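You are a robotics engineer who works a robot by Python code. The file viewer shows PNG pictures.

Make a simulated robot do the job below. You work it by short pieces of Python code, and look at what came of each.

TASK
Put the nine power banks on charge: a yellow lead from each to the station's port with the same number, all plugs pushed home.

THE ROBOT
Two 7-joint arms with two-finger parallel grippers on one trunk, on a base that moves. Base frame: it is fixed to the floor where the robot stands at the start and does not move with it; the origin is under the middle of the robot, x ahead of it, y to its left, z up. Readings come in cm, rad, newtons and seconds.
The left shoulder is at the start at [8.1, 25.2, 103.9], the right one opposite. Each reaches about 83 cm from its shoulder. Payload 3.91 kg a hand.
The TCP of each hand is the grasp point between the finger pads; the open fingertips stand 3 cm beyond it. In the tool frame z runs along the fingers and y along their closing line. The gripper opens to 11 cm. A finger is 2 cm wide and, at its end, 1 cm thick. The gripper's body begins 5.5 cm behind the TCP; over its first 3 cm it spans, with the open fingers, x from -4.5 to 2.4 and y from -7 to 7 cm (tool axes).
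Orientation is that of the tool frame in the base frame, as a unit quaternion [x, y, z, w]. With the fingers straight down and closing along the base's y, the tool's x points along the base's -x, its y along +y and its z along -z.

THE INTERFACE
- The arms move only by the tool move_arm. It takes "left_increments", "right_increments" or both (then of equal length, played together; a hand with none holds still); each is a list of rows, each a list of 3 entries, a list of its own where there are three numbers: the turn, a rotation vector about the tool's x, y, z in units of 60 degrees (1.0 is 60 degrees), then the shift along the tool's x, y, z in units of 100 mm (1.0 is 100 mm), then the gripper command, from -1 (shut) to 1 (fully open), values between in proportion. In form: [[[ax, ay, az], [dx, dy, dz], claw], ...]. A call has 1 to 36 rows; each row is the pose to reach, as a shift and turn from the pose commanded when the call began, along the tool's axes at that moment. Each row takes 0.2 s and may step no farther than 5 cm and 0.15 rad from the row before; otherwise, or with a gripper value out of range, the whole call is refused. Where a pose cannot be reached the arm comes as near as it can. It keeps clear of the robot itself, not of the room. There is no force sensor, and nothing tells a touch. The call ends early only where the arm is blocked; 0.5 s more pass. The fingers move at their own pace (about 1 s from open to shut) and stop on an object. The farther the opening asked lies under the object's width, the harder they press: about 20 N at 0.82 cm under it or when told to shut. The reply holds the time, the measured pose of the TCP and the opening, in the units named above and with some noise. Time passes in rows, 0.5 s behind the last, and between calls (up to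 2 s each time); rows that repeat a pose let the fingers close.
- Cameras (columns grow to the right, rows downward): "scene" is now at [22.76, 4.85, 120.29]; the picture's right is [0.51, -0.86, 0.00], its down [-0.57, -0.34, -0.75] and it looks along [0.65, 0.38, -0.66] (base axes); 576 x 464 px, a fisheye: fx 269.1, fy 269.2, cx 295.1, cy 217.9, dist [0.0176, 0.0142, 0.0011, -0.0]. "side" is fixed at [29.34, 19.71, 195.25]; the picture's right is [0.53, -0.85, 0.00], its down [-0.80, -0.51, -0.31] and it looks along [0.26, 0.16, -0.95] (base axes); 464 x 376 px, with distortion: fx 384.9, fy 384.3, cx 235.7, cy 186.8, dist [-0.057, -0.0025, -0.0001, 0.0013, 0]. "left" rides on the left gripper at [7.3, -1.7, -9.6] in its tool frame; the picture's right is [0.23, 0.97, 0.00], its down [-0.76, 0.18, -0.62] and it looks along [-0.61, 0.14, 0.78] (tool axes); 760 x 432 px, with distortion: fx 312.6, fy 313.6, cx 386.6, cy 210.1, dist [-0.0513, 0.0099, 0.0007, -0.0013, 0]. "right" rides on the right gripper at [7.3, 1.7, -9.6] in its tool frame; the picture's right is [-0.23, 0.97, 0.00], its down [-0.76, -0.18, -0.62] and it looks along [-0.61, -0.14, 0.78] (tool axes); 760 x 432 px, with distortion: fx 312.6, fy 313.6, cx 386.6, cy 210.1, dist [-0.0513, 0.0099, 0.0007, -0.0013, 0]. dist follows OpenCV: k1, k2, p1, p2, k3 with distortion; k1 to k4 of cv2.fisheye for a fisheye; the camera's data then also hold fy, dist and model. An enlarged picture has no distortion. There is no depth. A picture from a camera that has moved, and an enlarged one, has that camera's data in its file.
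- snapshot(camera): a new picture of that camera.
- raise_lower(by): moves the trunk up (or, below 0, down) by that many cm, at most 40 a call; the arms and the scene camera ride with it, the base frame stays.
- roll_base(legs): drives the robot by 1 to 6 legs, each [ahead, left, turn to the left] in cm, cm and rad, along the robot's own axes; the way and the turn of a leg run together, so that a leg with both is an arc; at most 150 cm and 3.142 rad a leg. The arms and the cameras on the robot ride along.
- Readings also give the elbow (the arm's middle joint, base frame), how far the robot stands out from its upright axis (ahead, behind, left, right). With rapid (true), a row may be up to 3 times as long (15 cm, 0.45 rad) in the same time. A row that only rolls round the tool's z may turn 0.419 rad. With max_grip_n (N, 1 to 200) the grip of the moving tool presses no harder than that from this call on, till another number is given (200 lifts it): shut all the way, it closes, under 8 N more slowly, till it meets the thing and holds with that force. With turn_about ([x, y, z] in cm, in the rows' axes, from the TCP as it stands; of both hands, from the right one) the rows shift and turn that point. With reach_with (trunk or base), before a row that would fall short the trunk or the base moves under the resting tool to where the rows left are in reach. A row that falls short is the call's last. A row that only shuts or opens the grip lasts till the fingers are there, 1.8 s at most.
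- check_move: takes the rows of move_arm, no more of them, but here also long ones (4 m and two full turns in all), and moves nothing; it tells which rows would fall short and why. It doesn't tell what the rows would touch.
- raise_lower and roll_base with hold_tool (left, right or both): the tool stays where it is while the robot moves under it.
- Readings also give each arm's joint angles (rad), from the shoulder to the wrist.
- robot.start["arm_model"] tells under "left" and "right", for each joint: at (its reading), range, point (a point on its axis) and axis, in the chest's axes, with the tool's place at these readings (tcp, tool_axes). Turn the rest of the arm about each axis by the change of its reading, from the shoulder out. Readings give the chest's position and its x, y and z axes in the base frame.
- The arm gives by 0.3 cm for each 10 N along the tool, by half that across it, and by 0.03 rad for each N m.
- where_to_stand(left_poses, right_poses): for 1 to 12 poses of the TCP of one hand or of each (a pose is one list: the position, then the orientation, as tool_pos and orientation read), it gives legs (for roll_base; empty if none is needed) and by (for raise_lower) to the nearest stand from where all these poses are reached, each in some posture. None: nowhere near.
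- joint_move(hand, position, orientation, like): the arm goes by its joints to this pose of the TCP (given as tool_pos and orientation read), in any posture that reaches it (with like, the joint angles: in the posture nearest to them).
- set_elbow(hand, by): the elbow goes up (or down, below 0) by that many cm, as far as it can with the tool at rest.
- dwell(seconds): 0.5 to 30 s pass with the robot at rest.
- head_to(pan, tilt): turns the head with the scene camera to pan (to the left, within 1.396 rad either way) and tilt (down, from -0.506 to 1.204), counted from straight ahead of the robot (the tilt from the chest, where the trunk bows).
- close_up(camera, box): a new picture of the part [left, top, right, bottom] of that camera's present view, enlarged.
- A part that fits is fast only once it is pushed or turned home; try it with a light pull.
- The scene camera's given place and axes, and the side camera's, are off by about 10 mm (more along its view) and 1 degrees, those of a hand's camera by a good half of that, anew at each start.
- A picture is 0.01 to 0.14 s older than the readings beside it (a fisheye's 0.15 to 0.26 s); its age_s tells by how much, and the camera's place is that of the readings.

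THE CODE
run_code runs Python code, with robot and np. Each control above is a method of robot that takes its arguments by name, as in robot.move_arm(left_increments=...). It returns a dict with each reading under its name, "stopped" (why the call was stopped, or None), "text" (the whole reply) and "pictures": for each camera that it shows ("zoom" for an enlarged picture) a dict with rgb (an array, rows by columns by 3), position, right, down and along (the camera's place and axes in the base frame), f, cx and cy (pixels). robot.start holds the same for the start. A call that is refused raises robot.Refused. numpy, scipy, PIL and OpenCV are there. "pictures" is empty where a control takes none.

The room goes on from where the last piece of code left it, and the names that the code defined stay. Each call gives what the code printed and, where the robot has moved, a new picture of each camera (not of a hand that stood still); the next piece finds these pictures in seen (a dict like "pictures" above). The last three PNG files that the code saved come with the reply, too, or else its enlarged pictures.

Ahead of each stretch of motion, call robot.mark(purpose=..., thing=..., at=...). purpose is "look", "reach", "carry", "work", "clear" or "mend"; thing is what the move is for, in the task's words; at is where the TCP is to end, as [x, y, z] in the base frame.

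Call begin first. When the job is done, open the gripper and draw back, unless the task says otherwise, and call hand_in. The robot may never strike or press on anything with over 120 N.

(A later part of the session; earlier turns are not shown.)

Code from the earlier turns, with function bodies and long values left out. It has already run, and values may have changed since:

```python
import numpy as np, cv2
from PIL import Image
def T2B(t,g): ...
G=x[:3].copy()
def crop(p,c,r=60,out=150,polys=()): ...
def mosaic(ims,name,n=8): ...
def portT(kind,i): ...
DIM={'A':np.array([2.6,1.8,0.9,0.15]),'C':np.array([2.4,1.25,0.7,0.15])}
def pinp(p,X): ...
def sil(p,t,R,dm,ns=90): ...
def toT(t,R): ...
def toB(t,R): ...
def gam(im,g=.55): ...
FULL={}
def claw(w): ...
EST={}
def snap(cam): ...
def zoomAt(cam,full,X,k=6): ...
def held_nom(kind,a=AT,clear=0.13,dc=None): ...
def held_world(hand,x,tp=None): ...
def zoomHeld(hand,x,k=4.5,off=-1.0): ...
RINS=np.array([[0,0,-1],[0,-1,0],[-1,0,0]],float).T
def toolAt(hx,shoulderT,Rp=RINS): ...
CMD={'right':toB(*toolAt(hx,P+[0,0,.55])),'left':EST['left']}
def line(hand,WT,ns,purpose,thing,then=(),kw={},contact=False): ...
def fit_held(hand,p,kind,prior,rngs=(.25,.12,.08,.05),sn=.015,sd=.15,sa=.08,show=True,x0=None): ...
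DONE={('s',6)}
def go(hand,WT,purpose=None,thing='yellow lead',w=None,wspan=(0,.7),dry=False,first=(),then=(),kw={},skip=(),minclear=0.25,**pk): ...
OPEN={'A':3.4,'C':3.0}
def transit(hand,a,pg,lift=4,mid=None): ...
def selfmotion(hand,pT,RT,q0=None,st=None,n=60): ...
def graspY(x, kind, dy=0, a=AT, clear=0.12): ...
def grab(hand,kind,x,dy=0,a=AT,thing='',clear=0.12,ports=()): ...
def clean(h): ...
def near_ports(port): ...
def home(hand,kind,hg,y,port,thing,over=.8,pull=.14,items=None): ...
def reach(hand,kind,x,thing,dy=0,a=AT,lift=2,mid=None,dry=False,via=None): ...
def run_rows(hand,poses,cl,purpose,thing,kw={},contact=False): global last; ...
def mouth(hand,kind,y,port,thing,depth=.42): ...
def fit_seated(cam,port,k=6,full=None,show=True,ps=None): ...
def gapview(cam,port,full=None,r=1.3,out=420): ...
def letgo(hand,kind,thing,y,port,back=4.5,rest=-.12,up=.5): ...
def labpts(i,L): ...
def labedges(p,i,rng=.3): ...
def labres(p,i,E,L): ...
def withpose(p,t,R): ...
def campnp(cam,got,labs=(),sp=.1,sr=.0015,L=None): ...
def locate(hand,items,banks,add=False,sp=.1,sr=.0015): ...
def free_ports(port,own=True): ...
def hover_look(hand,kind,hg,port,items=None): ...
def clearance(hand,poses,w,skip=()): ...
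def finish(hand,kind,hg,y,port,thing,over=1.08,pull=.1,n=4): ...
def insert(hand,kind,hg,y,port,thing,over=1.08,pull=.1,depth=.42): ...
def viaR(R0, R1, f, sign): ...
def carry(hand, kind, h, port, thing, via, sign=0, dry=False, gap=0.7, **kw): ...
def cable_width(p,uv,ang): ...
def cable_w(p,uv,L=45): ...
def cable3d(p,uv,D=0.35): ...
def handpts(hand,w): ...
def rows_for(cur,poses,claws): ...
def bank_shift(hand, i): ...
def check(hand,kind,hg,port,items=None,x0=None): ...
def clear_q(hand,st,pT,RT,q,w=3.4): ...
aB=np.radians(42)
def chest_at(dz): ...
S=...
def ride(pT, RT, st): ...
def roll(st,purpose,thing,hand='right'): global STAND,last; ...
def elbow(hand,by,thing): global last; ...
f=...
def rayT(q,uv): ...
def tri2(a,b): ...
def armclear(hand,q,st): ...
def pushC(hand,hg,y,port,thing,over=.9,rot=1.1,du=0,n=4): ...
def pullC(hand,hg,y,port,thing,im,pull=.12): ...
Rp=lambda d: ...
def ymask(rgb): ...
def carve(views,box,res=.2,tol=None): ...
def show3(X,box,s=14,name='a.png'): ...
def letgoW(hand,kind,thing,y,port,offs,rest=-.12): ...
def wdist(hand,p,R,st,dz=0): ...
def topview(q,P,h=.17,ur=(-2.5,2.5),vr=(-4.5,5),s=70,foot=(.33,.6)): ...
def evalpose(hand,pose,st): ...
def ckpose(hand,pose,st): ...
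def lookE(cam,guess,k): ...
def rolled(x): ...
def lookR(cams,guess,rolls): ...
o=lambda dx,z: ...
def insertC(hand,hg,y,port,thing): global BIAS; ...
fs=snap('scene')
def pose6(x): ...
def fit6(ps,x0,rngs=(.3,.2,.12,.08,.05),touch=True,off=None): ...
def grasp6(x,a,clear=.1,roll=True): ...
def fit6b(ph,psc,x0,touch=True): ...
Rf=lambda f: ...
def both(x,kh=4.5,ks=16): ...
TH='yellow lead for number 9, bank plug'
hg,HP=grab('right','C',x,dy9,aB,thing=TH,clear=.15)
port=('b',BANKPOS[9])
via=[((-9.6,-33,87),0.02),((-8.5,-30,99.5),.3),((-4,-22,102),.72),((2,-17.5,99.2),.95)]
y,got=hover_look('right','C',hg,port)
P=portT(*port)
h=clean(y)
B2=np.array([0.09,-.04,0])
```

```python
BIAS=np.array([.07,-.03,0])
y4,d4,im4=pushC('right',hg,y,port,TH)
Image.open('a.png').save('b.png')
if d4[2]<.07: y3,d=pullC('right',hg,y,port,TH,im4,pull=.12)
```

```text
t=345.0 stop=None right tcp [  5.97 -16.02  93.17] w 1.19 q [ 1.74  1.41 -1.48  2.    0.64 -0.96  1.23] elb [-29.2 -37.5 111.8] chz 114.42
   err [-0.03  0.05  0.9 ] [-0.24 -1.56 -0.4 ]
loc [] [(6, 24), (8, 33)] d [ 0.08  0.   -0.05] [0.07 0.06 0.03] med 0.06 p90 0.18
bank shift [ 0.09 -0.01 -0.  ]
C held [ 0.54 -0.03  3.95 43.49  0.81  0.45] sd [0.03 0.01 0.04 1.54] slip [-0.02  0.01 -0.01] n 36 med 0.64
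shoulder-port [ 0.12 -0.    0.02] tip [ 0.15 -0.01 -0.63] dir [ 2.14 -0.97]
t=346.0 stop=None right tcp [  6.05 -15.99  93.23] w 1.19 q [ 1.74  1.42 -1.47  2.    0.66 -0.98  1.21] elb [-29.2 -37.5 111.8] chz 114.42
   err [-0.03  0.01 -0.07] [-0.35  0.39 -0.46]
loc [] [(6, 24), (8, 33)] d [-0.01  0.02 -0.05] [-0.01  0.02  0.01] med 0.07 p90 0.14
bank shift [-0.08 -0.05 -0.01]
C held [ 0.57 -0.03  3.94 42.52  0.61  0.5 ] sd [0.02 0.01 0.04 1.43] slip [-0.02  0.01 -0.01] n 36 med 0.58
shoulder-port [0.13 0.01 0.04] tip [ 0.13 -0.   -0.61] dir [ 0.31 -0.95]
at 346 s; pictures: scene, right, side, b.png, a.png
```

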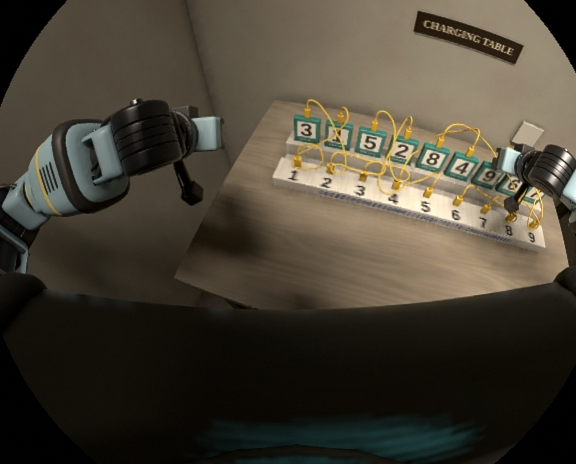

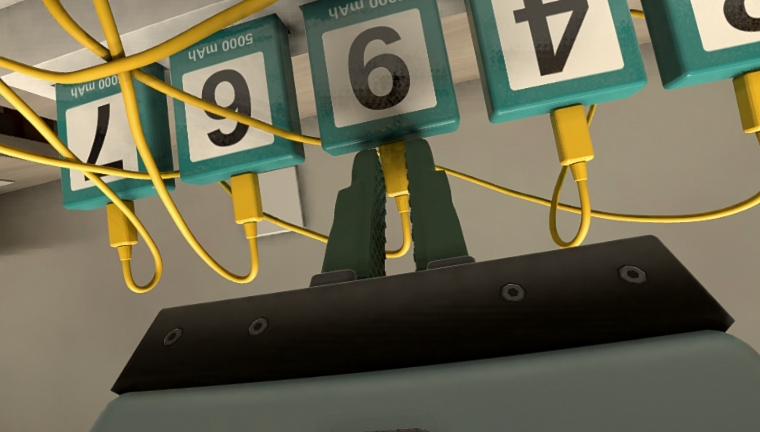

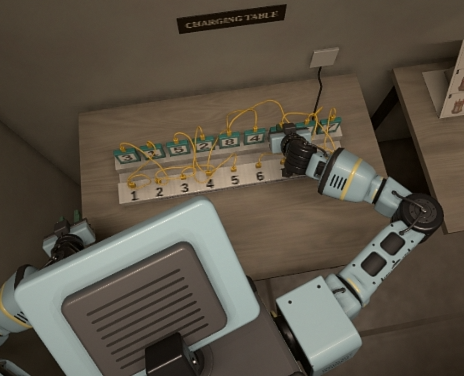

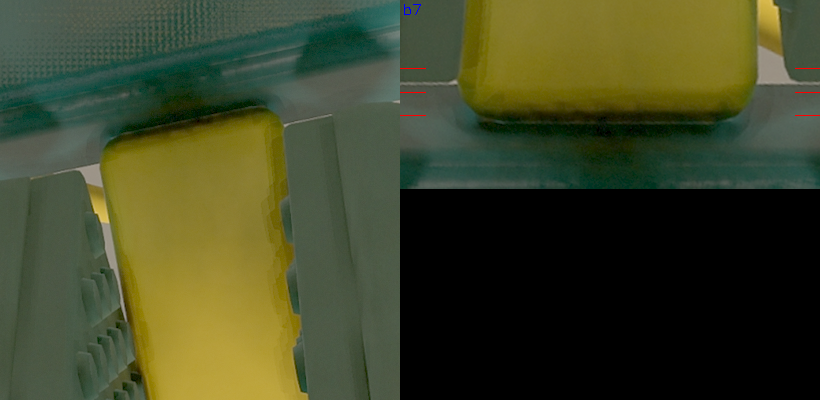

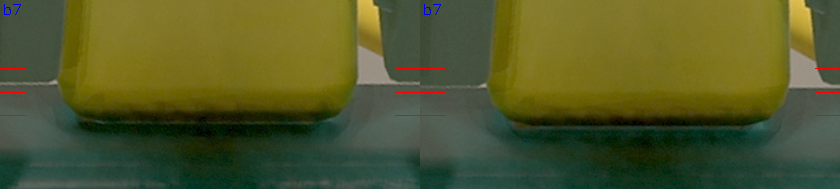

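```python
DONE.add(port);OPEN['C']=2.6;z=toolAt(clean(y),portT(*port))[1][:,2];BIAS=np.array([.1,-.01,0])
letgoW('right','C',TH,y,port,[tuple(-7*f*z+[0,0,f])+(0,) for f in(.12,.32,.55,.78,.93,1)],rest=-.2)
locate('right',[],[5,6,7,8,9]);print([bank_shift('right',i) for i in (5,6,7,8,9)])
mosaic([gapview('right',('b',i),r=.9) for i in(6,7,8,9)],'c.png')
q=zoomAt('right',FULL['right'],T2B(portT(*port)+[0,0,1],G),4.5);Image.fromarray(gam(q['rgb'],.7)).save('b.png')
```

```text
t=348.0 stop=None right tcp [  0.84 -15.97  98.55] w 2.58 q [ 1.79  1.55 -1.39  2.22  0.75 -1.11  1.19] elb [-33.3 -39.5 113.3] chz 114.43
   err [-0.03  0.06  0.03] [-0.23 -0.13 -0.47]
loc [] [(5, 4), (6, 18), (7, 25), (8, 33), (9, 31)] d [ 0.06  0.04 -0.03] [-0.03 -0.   -0.01] med 0.61 p90 0.96
[None, array([ 0.04,  0.03, -0.01]), array([-0.04, -0.03, -0.  ]), array([0.02, 0.03, 0.  ]), array([ 0.11, -0.13, -0.05])]
at 348 s; pictures: scene, right, side, c.png, b.png
```

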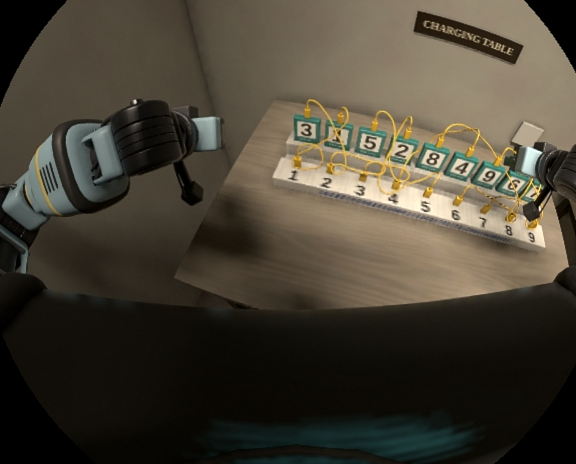

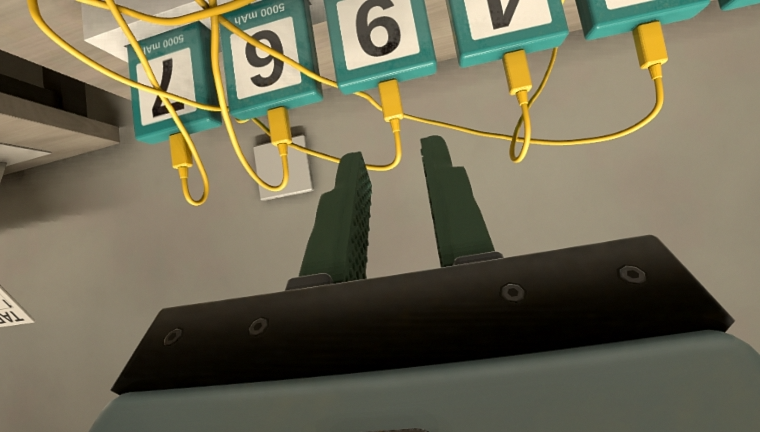

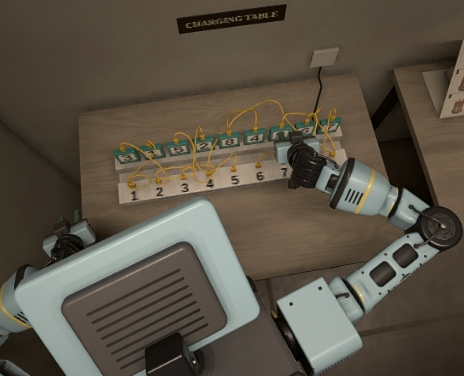

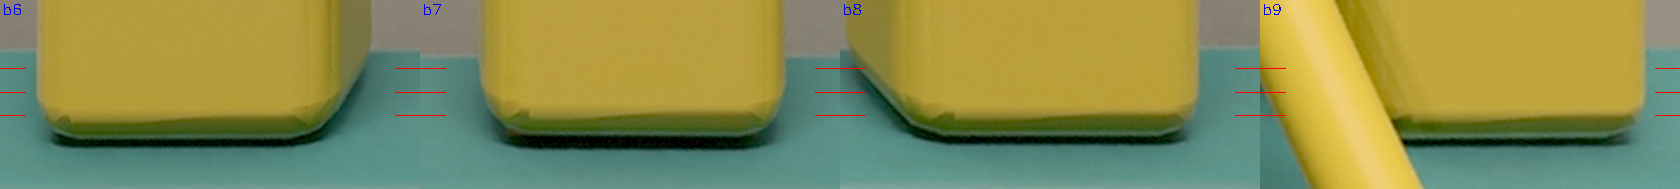

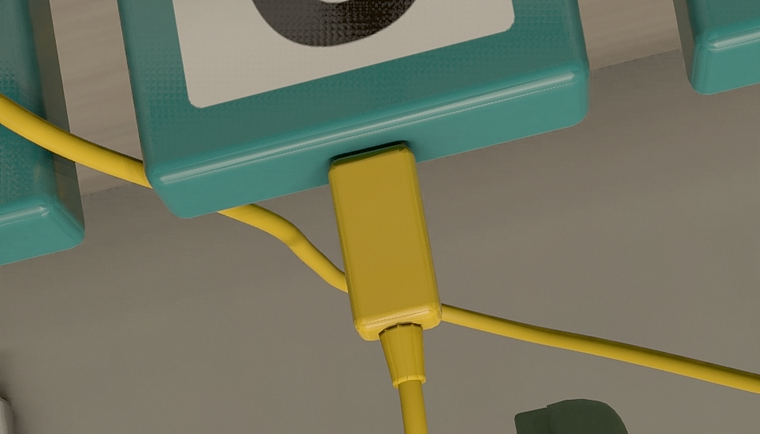

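```python
def gapnum(im):
    # rows of: lower edge of the plug body, end of the dark band
    g=im[:,150:300].astype(float).mean(1);yel=g[:,0]-g[:,2];L=g.sum(1);k=100+np.argmin(L[100:175]);thr=(L[k]+L[min(k+25,len(L)-1)])/2
    a=k
    while L[a]<thr:a-=1
    b=k
    while L[b]<thr:b+=1
    return a,b,b-a
ims=[gapview('right',('b',i),r=.9) for i in(5,6,7,8)];print([gapnum(i) for i in ims]);mosaic([cv2.resize(i[70:180],None,fx=1,fy=2) for i in ims],'a.png')
```

```text
[(np.int64(131), np.int64(145), np.int64(14)), (np.int64(137), np.int64(147), np.int64(10)), (np.int64(134), np.int64(150), np.int64(16)), (np.int64(134), np.int64(145), np.int64(11))]
at 348 s; pictures: a.png
```

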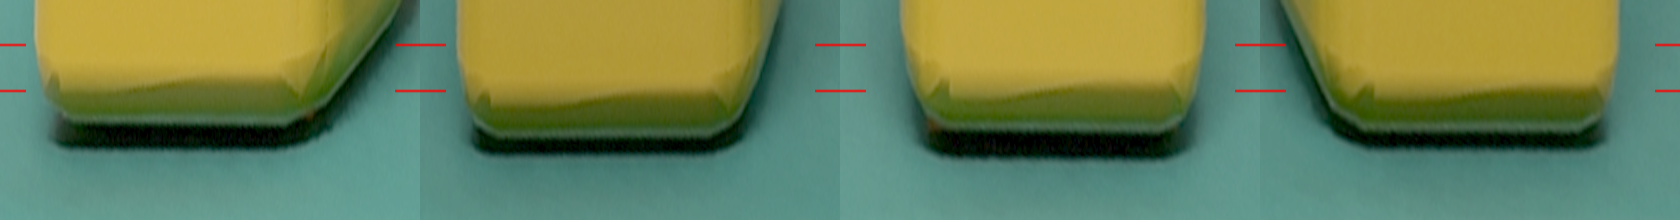

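```python
hn=held_nom('C',aB,.08);P=portT(*port);g=toolAt(hn,P+[0,0,.03]);CMD['right']=EST['right']
go('right',[(g[0]-2.5*g[1][:,2],g[1]),g],'reach',TH,vs=2.2,then=(0,),skip=('table','b7'))
locate('right',[],[6,8]);p=zoomHeld('right',hn);hr=fit_held('right',p,'C',hn,rngs=(.45,.3,.15,.08,.05),sn=.3,sd=.3,sa=.008)
t,R=toT(*held_world('right',hr));print(t-P,bank_shift('right',7),np.degrees(R[:2,0]));im0=gapview('right',port,r=.9);mosaic([im0],'a.png')
```

```text
7 rows; clear {'hand-banks': 1.6}
t=350.1 stop=None right tcp [  5.81 -15.99  93.03] w 1.19 q [ 1.74  1.42 -1.49  2.    0.67 -0.96  1.21] elb [-29.3 -37.5 111.3] chz 114.68
   err [-0.11 -0.05  0.02] [0.13 0.47 0.02]
loc [] [(6, 25), (8, 33)] d [-0.01  0.02 -0.03] [0.   0.02 0.03] med 0.08 p90 0.2
C held [ 0.24 -0.05  4.21 41.99  0.4   0.59] sd [0.02 0.01 0.03 0.44] slip [ 0.03  0.04 -0.37] n 38 med 0.56
[ 0.26 -0.06 -0.03] [-0.04 -0.06 -0.02] [-0.41 -0.28]
at 350 s; pictures: scene, right, side, a.png
```

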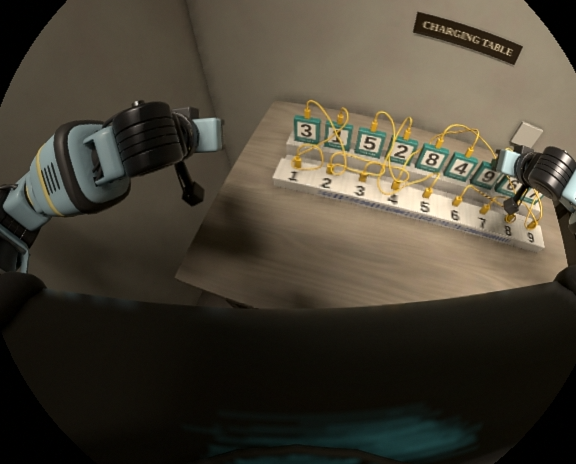

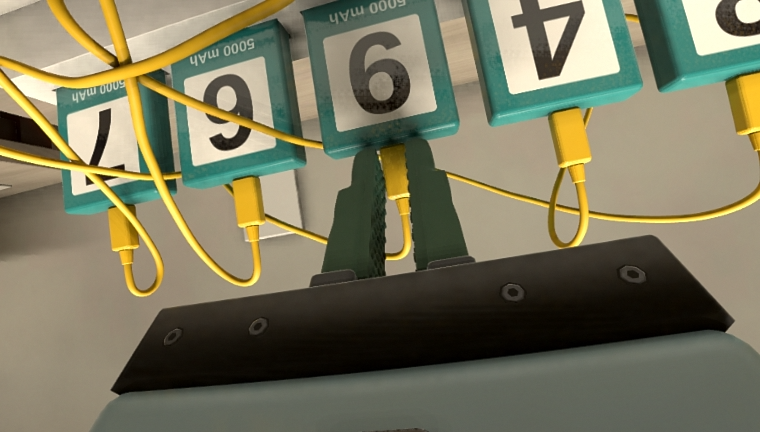

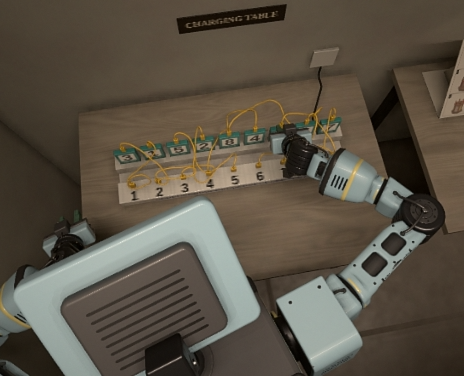

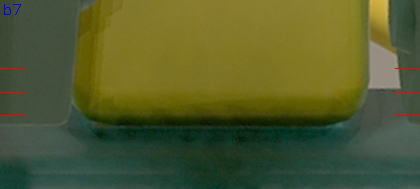

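```python
p0,R0=toT(*CMD['right'])
line('right',[(p0+[0,0,-1.0],Rp(1.2)@R0)],[3],'work',TH,contact=True)
locate('right',[],[6,8]);print(bank_shift('right',7));im1=gapview('right',port,r=.9);mosaic([im0,im1],'a.png')
```

```text
t=351.0 stop=None right tcp [  5.78 -16.    92.98] w 1.19 q [ 1.72  1.42 -1.48  2.    0.65 -0.95  1.22] elb [-29.7 -37.8 111.6] chz 114.67
   err [-0.11 -0.04  0.94] [ 0.17 -1.41  0.1 ]
loc [] [(6, 25), (8, 33)] d [-0.01  0.01 -0.  ] [ 0.04  0.05 -0.02] med 0.09 p90 0.16
[-0.04 -0.06 -0.02]
at 351 s; pictures: scene, side, a.png
```

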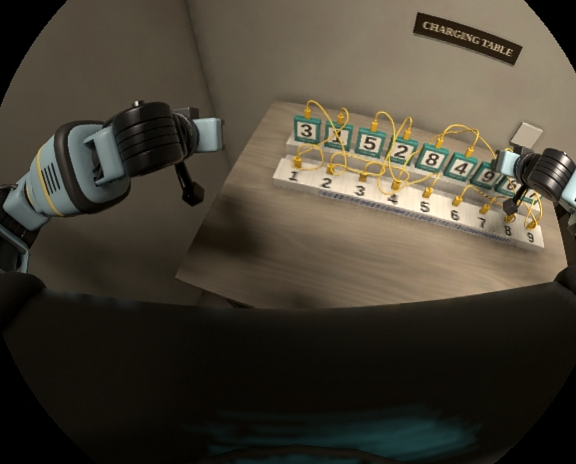

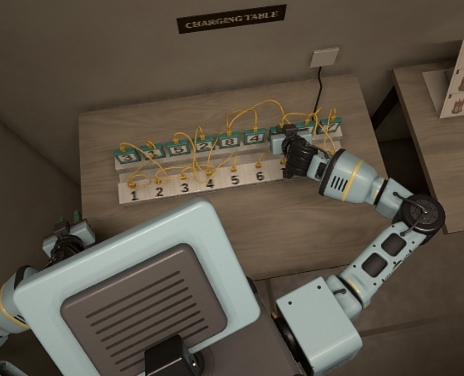

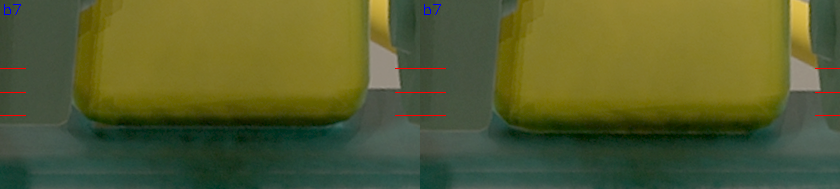

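```python
def releaseFrom(hand,p0,R0,thing,w=2.6,back=7,up=1.0):
    b=(p0+[0,0,-.25],Rp(.3)@R0);z=R0[:,2];poses=[toB(*b),toB(*b)]+[toB(p0-back*f*z+[0,0,up*f],R0) for f in(.12,.32,.55,.78,.93,1)];cl=[-1]+[claw(w)]*7
    ck=robot.check_move(**{hand+'_increments':rows_for(CMD[hand],poses,cl)})['text'];assert 'every row is in reach' in ck,ck
    run_rows(hand,poses,cl,'clear',thing)
releaseFrom('right',p0,R0,TH)
locate('right',[],[5,6,7,8,9])
ims=[gapview('right',('b',i),r=.9) for i in(5,6,7,8,9)];print([gapnum(i) for i in ims]);mosaic([cv2.resize(i[70:180],None,fx=.8,fy=2) for i in ims],'a.png')
```

```text
t=353.1 stop=None right tcp [  0.61 -16.13  99.07] w 2.59 q [ 1.79  1.56 -1.39  2.22  0.79 -1.1   1.17] elb [-33.6 -39.9 113.4] chz 114.67
   err [-0.13 -0.15  0.29] [-0.01  0.48  0.08]
loc [] [(5, 4), (6, 18), (7, 25), (8, 32), (9, 31)] d [0.02 0.   0.01] [-0.05 -0.01  0.08] med 0.61 p90 0.86
[(np.int64(131), np.int64(146), np.int64(15)), (np.int64(137), np.int64(148), np.int64(11)), (np.int64(144), np.int64(154), np.int64(10)), (np.int64(136), np.int64(146), np.int64(10)), (np.int64(139), np.int64(149), np.int64(10))]
at 353 s; pictures: scene, right, side, a.png
```

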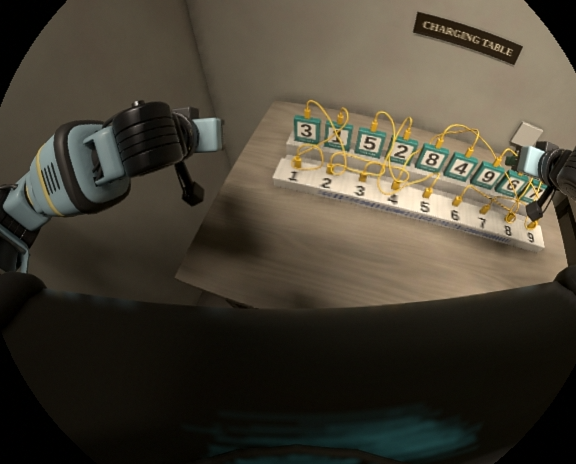

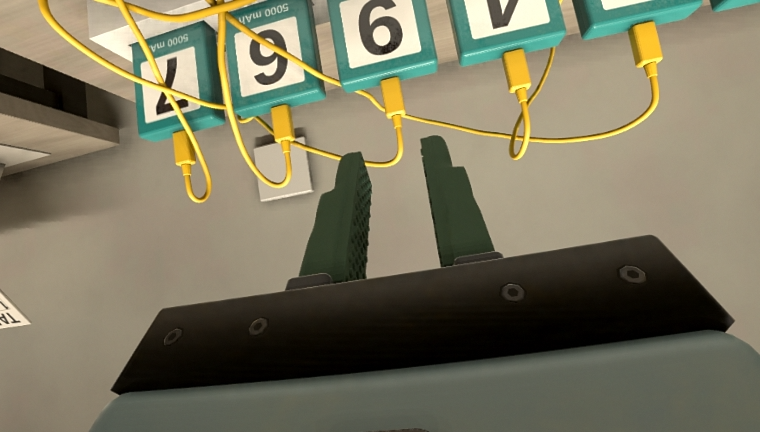

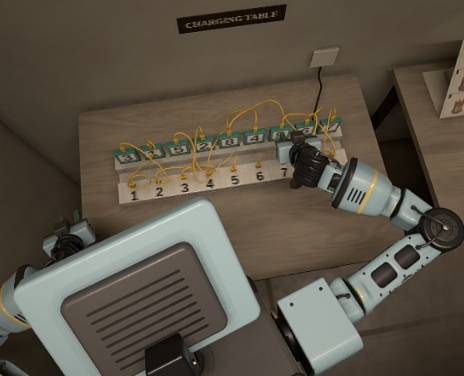

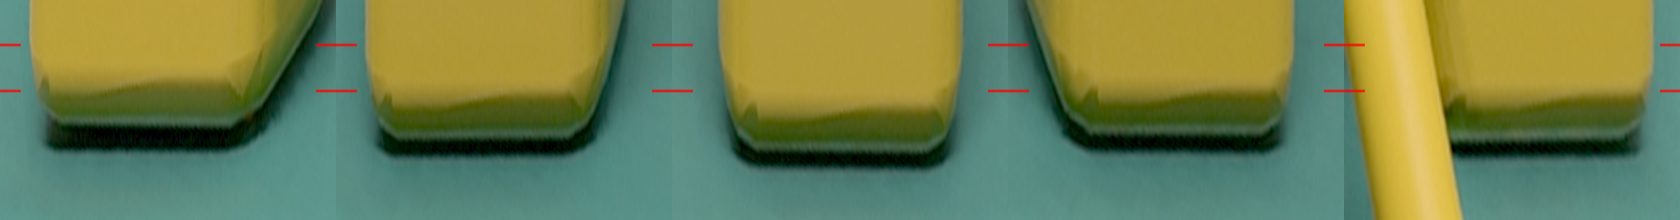

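```python
port=('b',5);TH='yellow lead for number 8, bank plug';P=portT(*port);g=toolAt(hn,P+[0,0,.05]);z=g[1][:,2]
go('right',[(np.array([.8,-6,98.6]),g[1]),(g[0]-5*z+[0,-.6,0],g[1]),(g[0]-3.5*z,g[1])],'reach',TH,skip=('b5',))
locate('right',[],[3,4,6,7]);sh=bank_shift('right',5);print(sh)
ims=[gapview('right',('b',i),r=.9) for i in(3,4,5,6)];print([gapnum(i) for i in ims]);mosaic([cv2.resize(i[70:180],None,fx=.8,fy=2) for i in ims],'a.png')
```

```text
7 rows; clear {}
t=355.0 stop=None right tcp [ 3.2  -0.09 95.48] w 2.59 q [ 1.86  1.05 -1.52  2.11  0.61 -1.38  1.46] elb [-20.2 -29.6 110. ] chz 114.38
   err [-0.14 -0.13  0.09] [0.09 0.21 0.07]
loc [] [(3, 12), (4, 23), (6, 36), (7, 36)] d [-0.02 -0.05 -0.03] [0.02 0.1  0.23] med 0.37 p90 1.07
[ 0.1  -0.06 -0.02]
[(np.int64(133), np.int64(143), np.int64(10)), (np.int64(133), np.int64(144), np.int64(11)), (np.int64(125), np.int64(139), np.int64(14)), (np.int64(132), np.int64(142), np.int64(10))]
at 355 s; pictures: scene, right, side, a.png
```

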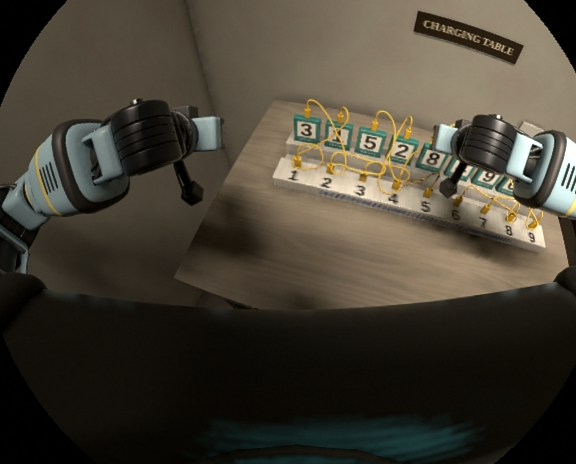

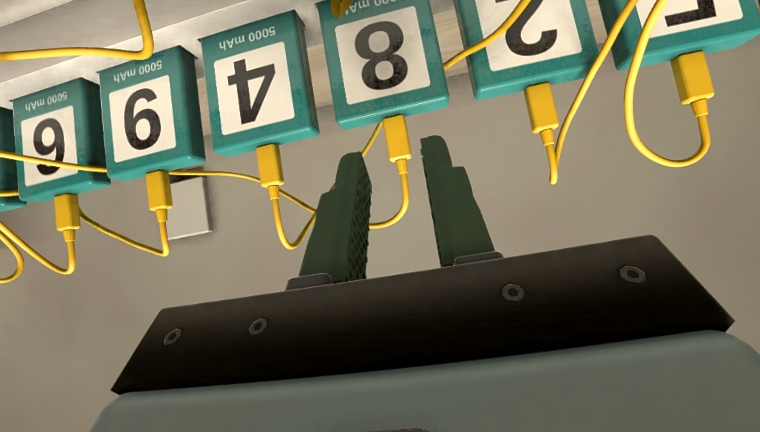

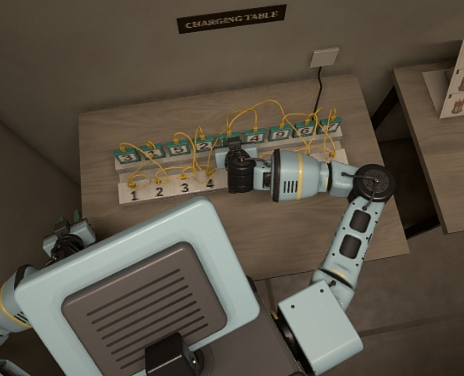

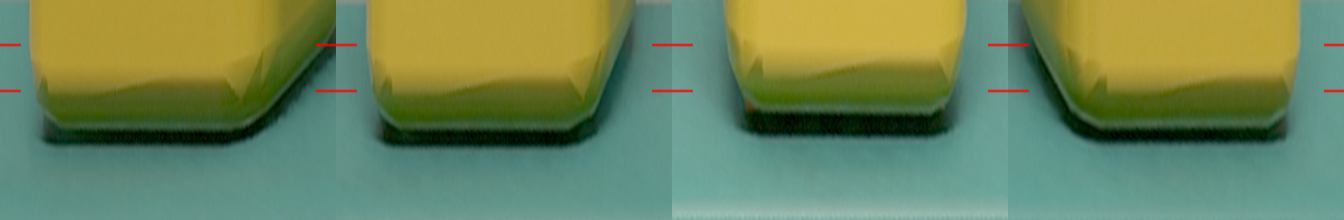

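```python
CMD['right']=EST['right'];g=toolAt(hn,P+[sh[0]*.7,sh[1],.05])
go('right',[g],'reach',TH,vs=1.8,then=(0,),skip=('table','b5'))
locate('right',[],[3,4,6,7]);print(bank_shift('right',5));im0=gapview('right',port,r=.9)
p0,R0=toT(*CMD['right'])
line('right',[(p0+[0,0,-1.0],Rp(1.2)@R0)],[3],'work',TH,contact=True)
locate('right',[],[3,4,6,7]);print(bank_shift('right',5));im1=gapview('right',port,r=.9);mosaic([im0,im1],'b.png')
releaseFrom('right',p0,R0,TH)
locate('right',[],[3,4,5,6,7])
ims=[gapview('right',('b',i),r=.9) for i in(3,4,5,6,7,8)];print([gapnum(i) for i in ims]);mosaic([cv2.resize(i[70:180],None,fx=.65,fy=2) for i in ims],'a.png')
```

```text
5 rows; clear {'hand-banks': 1.6}
t=356.6 stop=None right tcp [ 5.96 -0.03 93.15] w 1.22 q [ 1.81  1.01 -1.52  1.98  0.57 -1.3   1.45] elb [-19.8 -28.2 109. ] chz 114.38
   err [0.01 0.05 0.08] [ 0.1   0.16 -0.36]
loc [] [(3, 5), (4, 23), (6, 36), (7, 36)] d [ 0.06 -0.02 -0.1 ] [-0.01  0.12  0.1 ] med 0.48 p90 1.32
[ 0.14 -0.08 -0.01]
t=357.4 stop=None right tcp [ 5.95  0.01 93.11] w 1.22 q [ 1.81  1.   -1.52  1.98  0.56 -1.3   1.45] elb [-19.4 -28.5 108.8] chz 114.48
   err [0.01 0.01 1.  ] [-0.03 -1.42 -0.45]
loc [] [(3, 5), (4, 23), (6, 36), (7, 36)] d [ 0.06  0.05 -0.08] [0.04 0.13 0.21] med 0.43 p90 1.35
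[ 0.15 -0.05 -0.01]
t=359.5 stop=None right tcp [ 0.75 -0.13 98.85] w 2.61 q [ 1.9   1.07 -1.47  2.2   0.68 -1.49  1.46] elb [-20.6 -30.1 111.3] chz 114.34
   err [-0.06 -0.03  0.06] [-0.24  0.27 -0.38]
loc [] [(4, 16), (5, 25), (6, 36), (7, 36)] d [ 0.1  -0.01 -0.13] [-0.04  0.05  0.03] med 0.49 p90 1.02
[(np.int64(141), np.int64(151), np.int64(10)), (np.int64(139), np.int64(150), np.int64(11)), (np.int64(136), np.int64(146), np.int64(10)), (np.int64(136), np.int64(147), np.int64(11)), (np.int64(143), np.int64(152), np.int64(9)), (np.int64(135), np.int64(145), np.int64(10))]
at 360 s; pictures: scene, right, side, b.png, a.png
```

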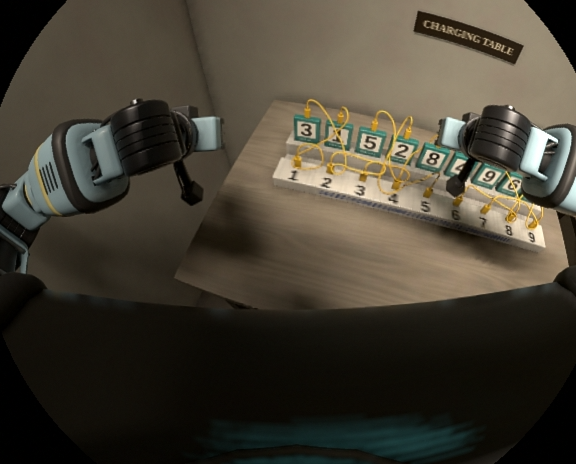

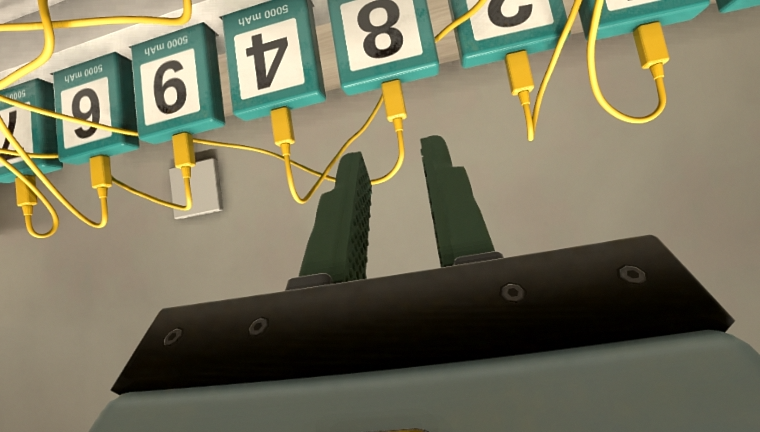

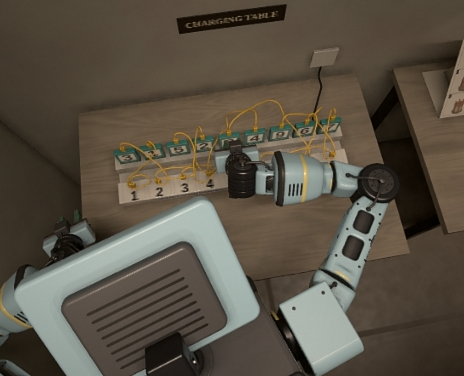

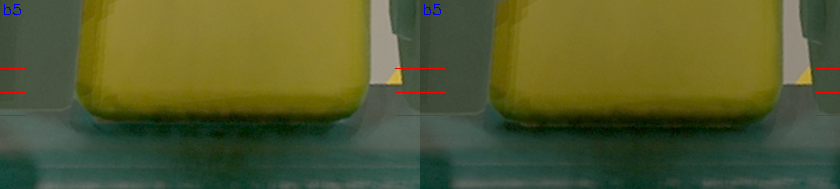

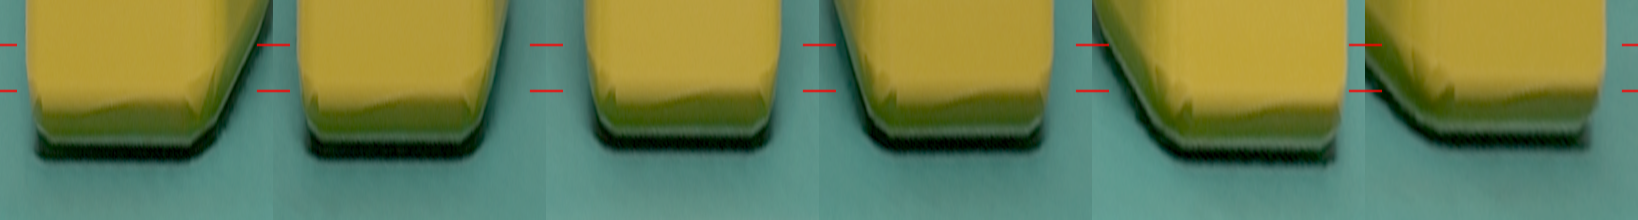

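```python
cur=toT(*CMD['right'])
go('right',[(np.array([-6,0,99]),cur[1]),(np.array([-15,0,98]),cur[1])],'clear','yellow leads',w=7)
locate('right',[],range(2,9))
f=FULL['right']
S=[gapview('right',('s',i),f,out=280) for i in range(1,10)];Bk=[gapview('right',('b',i),f,r=.9,out=280) for i in range(1,10)]
blank=np.zeros_like(S[0]);Image.fromarray(np.vstack([np.hstack(S[:5]),np.hstack(S[5:]+[blank]),np.hstack(Bk[:5]),np.hstack(Bk[5:]+[blank])])).save('a.png')
fs=snap('scene')
q=zoomAt('scene',fs,T2B([4,17,86],G),3.6);Image.fromarray(gam(q['rgb'],.7)).save('b.png')
q=zoomAt('side',snap('side'),T2B([6,-17,86],G),3);Image.fromarray(gam(q['rgb'],.7)).save('c.png')
```

```text
7 rows; clear {}
right hand would fall short: row 4, 5, 6, 7 (row 4: joint 4 at its end (1 is at the shoulder); short by 1.1 cm and 0.0 rad; the last pose is in reach with the trunk moved by 10.0 cm; with reach_with the robot looks for a place from which the rows are in reach)
[-6.3 -0.  98.9] True [ 1.89  1.11 -1.48  2.44  0.66 -1.63  1.6 ] elb [-21. -31. 111.] wr [-20.  -0. 112.]
[-15.  -0.  98.] False [ 1.78  0.96 -1.4   2.51  0.68 -1.88  1.7 ] elb [-19. -27. 108.] wr [-24.   3. 111.]
Traceback (most recent call last):
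  File "code228", line 2, in <module>
    go('right',[(np.array([-6,0,99]),cur[1]),(np.array([-15,0,98]),cur[1])],'clear','yellow leads',w=7)
    ~~^^^^^^^^^^^^^^^^^^^^^^^^^^^^^^^^^^^^^^^^^^^^^^^^^^^^^^^^^^^^^^^^^^^^^^^^^^^^^^^^^^^^^^^^^^^^^^^^^
  File "code44", line 39, in go
    if not dry: raise Exception('not run')
                ^^^^^^^^^^^^^^^^^^^^^^^^^^
Exception: not run
at 360 s; pictures: scene, side
```

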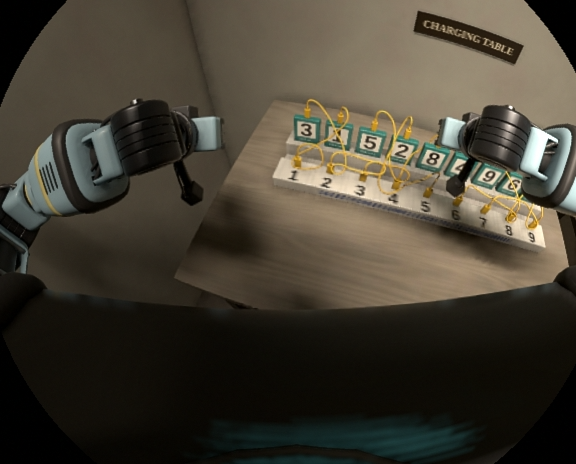

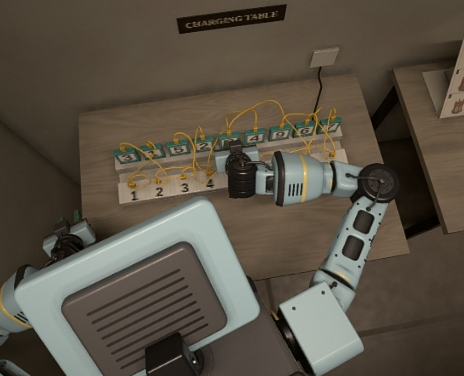

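```python
go('right',[(np.array([-5.5,0,99.8]),Rp(10)@cur[1]),(np.array([-12,0,100.5]),Rp(24)@cur[1])],'clear','yellow leads',w=7)
locate('right',[],range(2,9))
f=FULL['right']
S=[gapview('right',('s',i),f,out=280) for i in range(1,10)];Bk=[gapview('right',('b',i),f,r=.9,out=280) for i in range(1,10)]
blank=np.zeros_like(S[0]);Image.fromarray(np.vstack([np.hstack(S[:5]),np.hstack(S[5:]+[blank]),np.hstack(Bk[:5]),np.hstack(Bk[5:]+[blank])])).save('a.png')
fs=snap('scene')
q=zoomAt('scene',fs,T2B([4,17,86],G),3.6);Image.fromarray(gam(q['rgb'],.7)).save('b.png')
q=zoomAt('side',snap('side'),T2B([6,-17,86],G),3);Image.fromarray(gam(q['rgb'],.7)).save('c.png')
```

```text
6 rows; clear {}
t=361.1 stop=None right tcp [-11.84   0.08 100.68] w 6.99 q [ 2.02  1.09 -1.36  2.4   1.28 -1.72  1.57] elb [-20.7 -30.2 113.7] chz 114.29
   err [0.16 0.1  0.18] [-0.04 -0.01 -0.11]
loc [] [(2, 25), (3, 31), (4, 12), (5, 36), (6, 30), (7, 11), (8, 33)] d [0.08 0.06 0.04] [-0.02 -0.07  0.03] med 0.18 p90 0.53
at 361 s; pictures: scene, right, side, a.png, b.png, c.png
```

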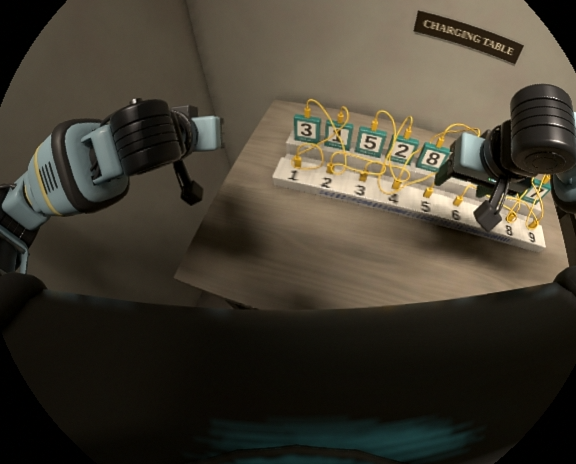

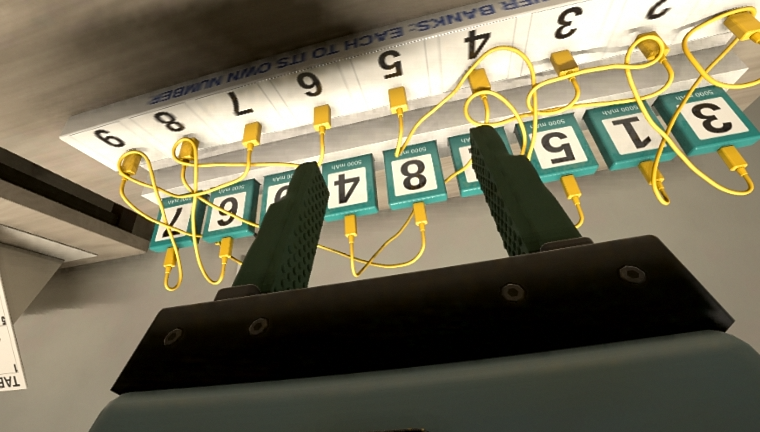

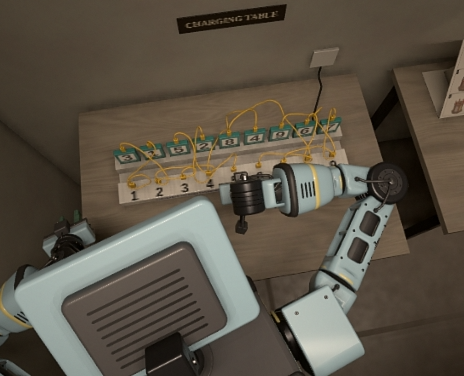

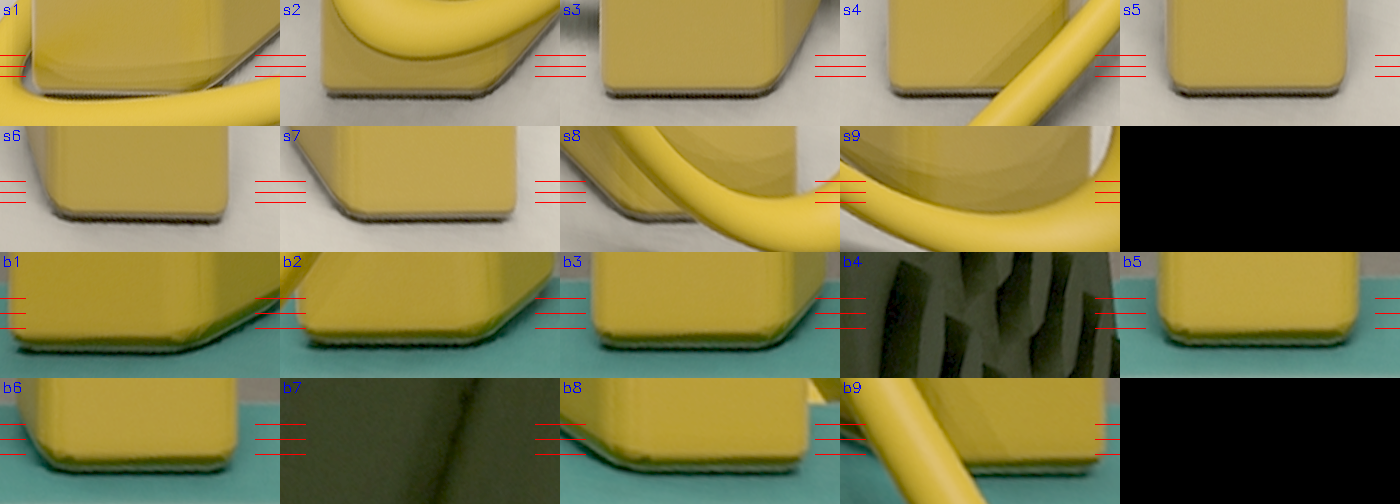

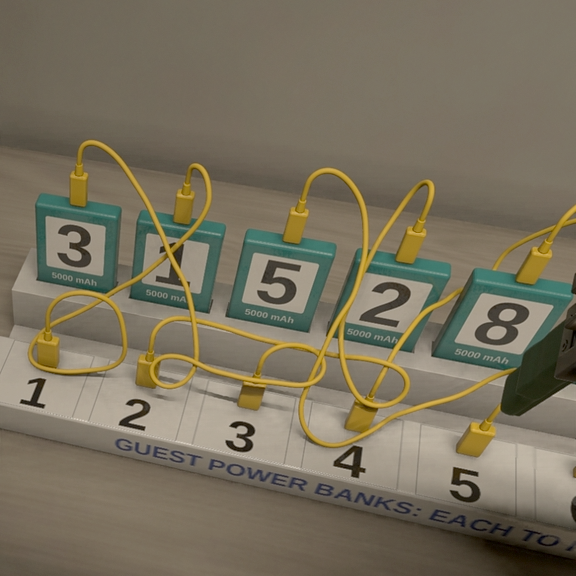

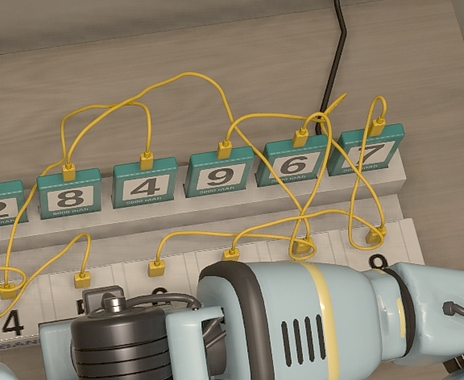

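```python
ims=[]
for cam,k in(('right',9),('scene',20),('side',12)):
    fu=snap(cam)
    for i in(8,9):
        X=T2B(portT('s',i)+[0,0,1.2],G);q=zoomAt(cam,fu,X,k);t,R=toB(portT('s',i),RINS)
        r=int(2.6*q['f']/np.linalg.norm(X-q['position']));ims.append(gam(crop(q,pinp(q,X)[0],r,280,[(sil(q,t,R,DIM['A'],120)[2],(255,0,0))]),.6))
mosaic(ims,'a.png') if False else Image.fromarray(np.hstack(ims)).save('a.png')
print([np.round(bank_shift('right',i),2) if bank_shift('right',i) is not None else None for i in range(1,10)])
```

```text
[array([ 0.  ,  0.06, -0.04]), array([-0.04,  0.01,  0.03]), array([ 0.01, -0.02, -0.02]), array([ 0.02,  0.06, -0.04]), array([ 0.02, -0.01, -0.  ]), array([-0.01,  0.  ,  0.  ]), array([-0.09, -0.05, -0.02]), array([-0.02,  0.04,  0.01]), array([ 0.05, -0.12, -0.05])]
at 361 s; pictures: a.png
```

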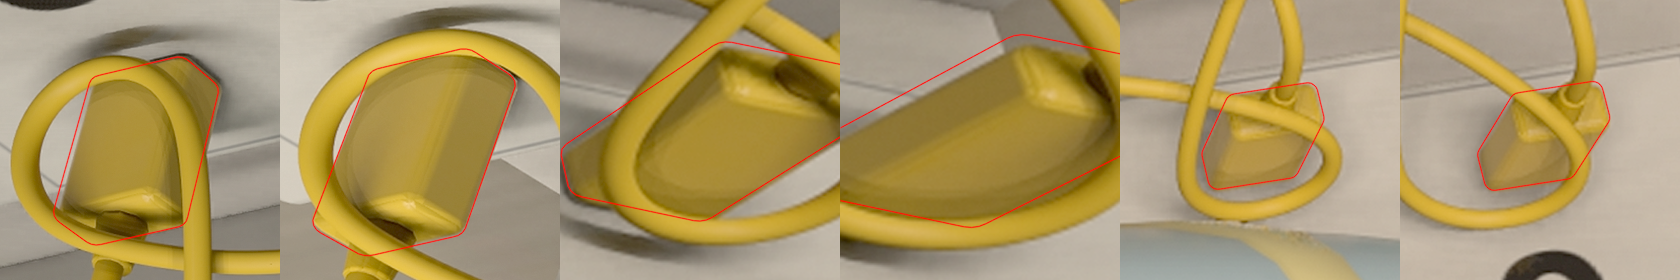

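Request:
hand_in()

```text
Handed in.
```

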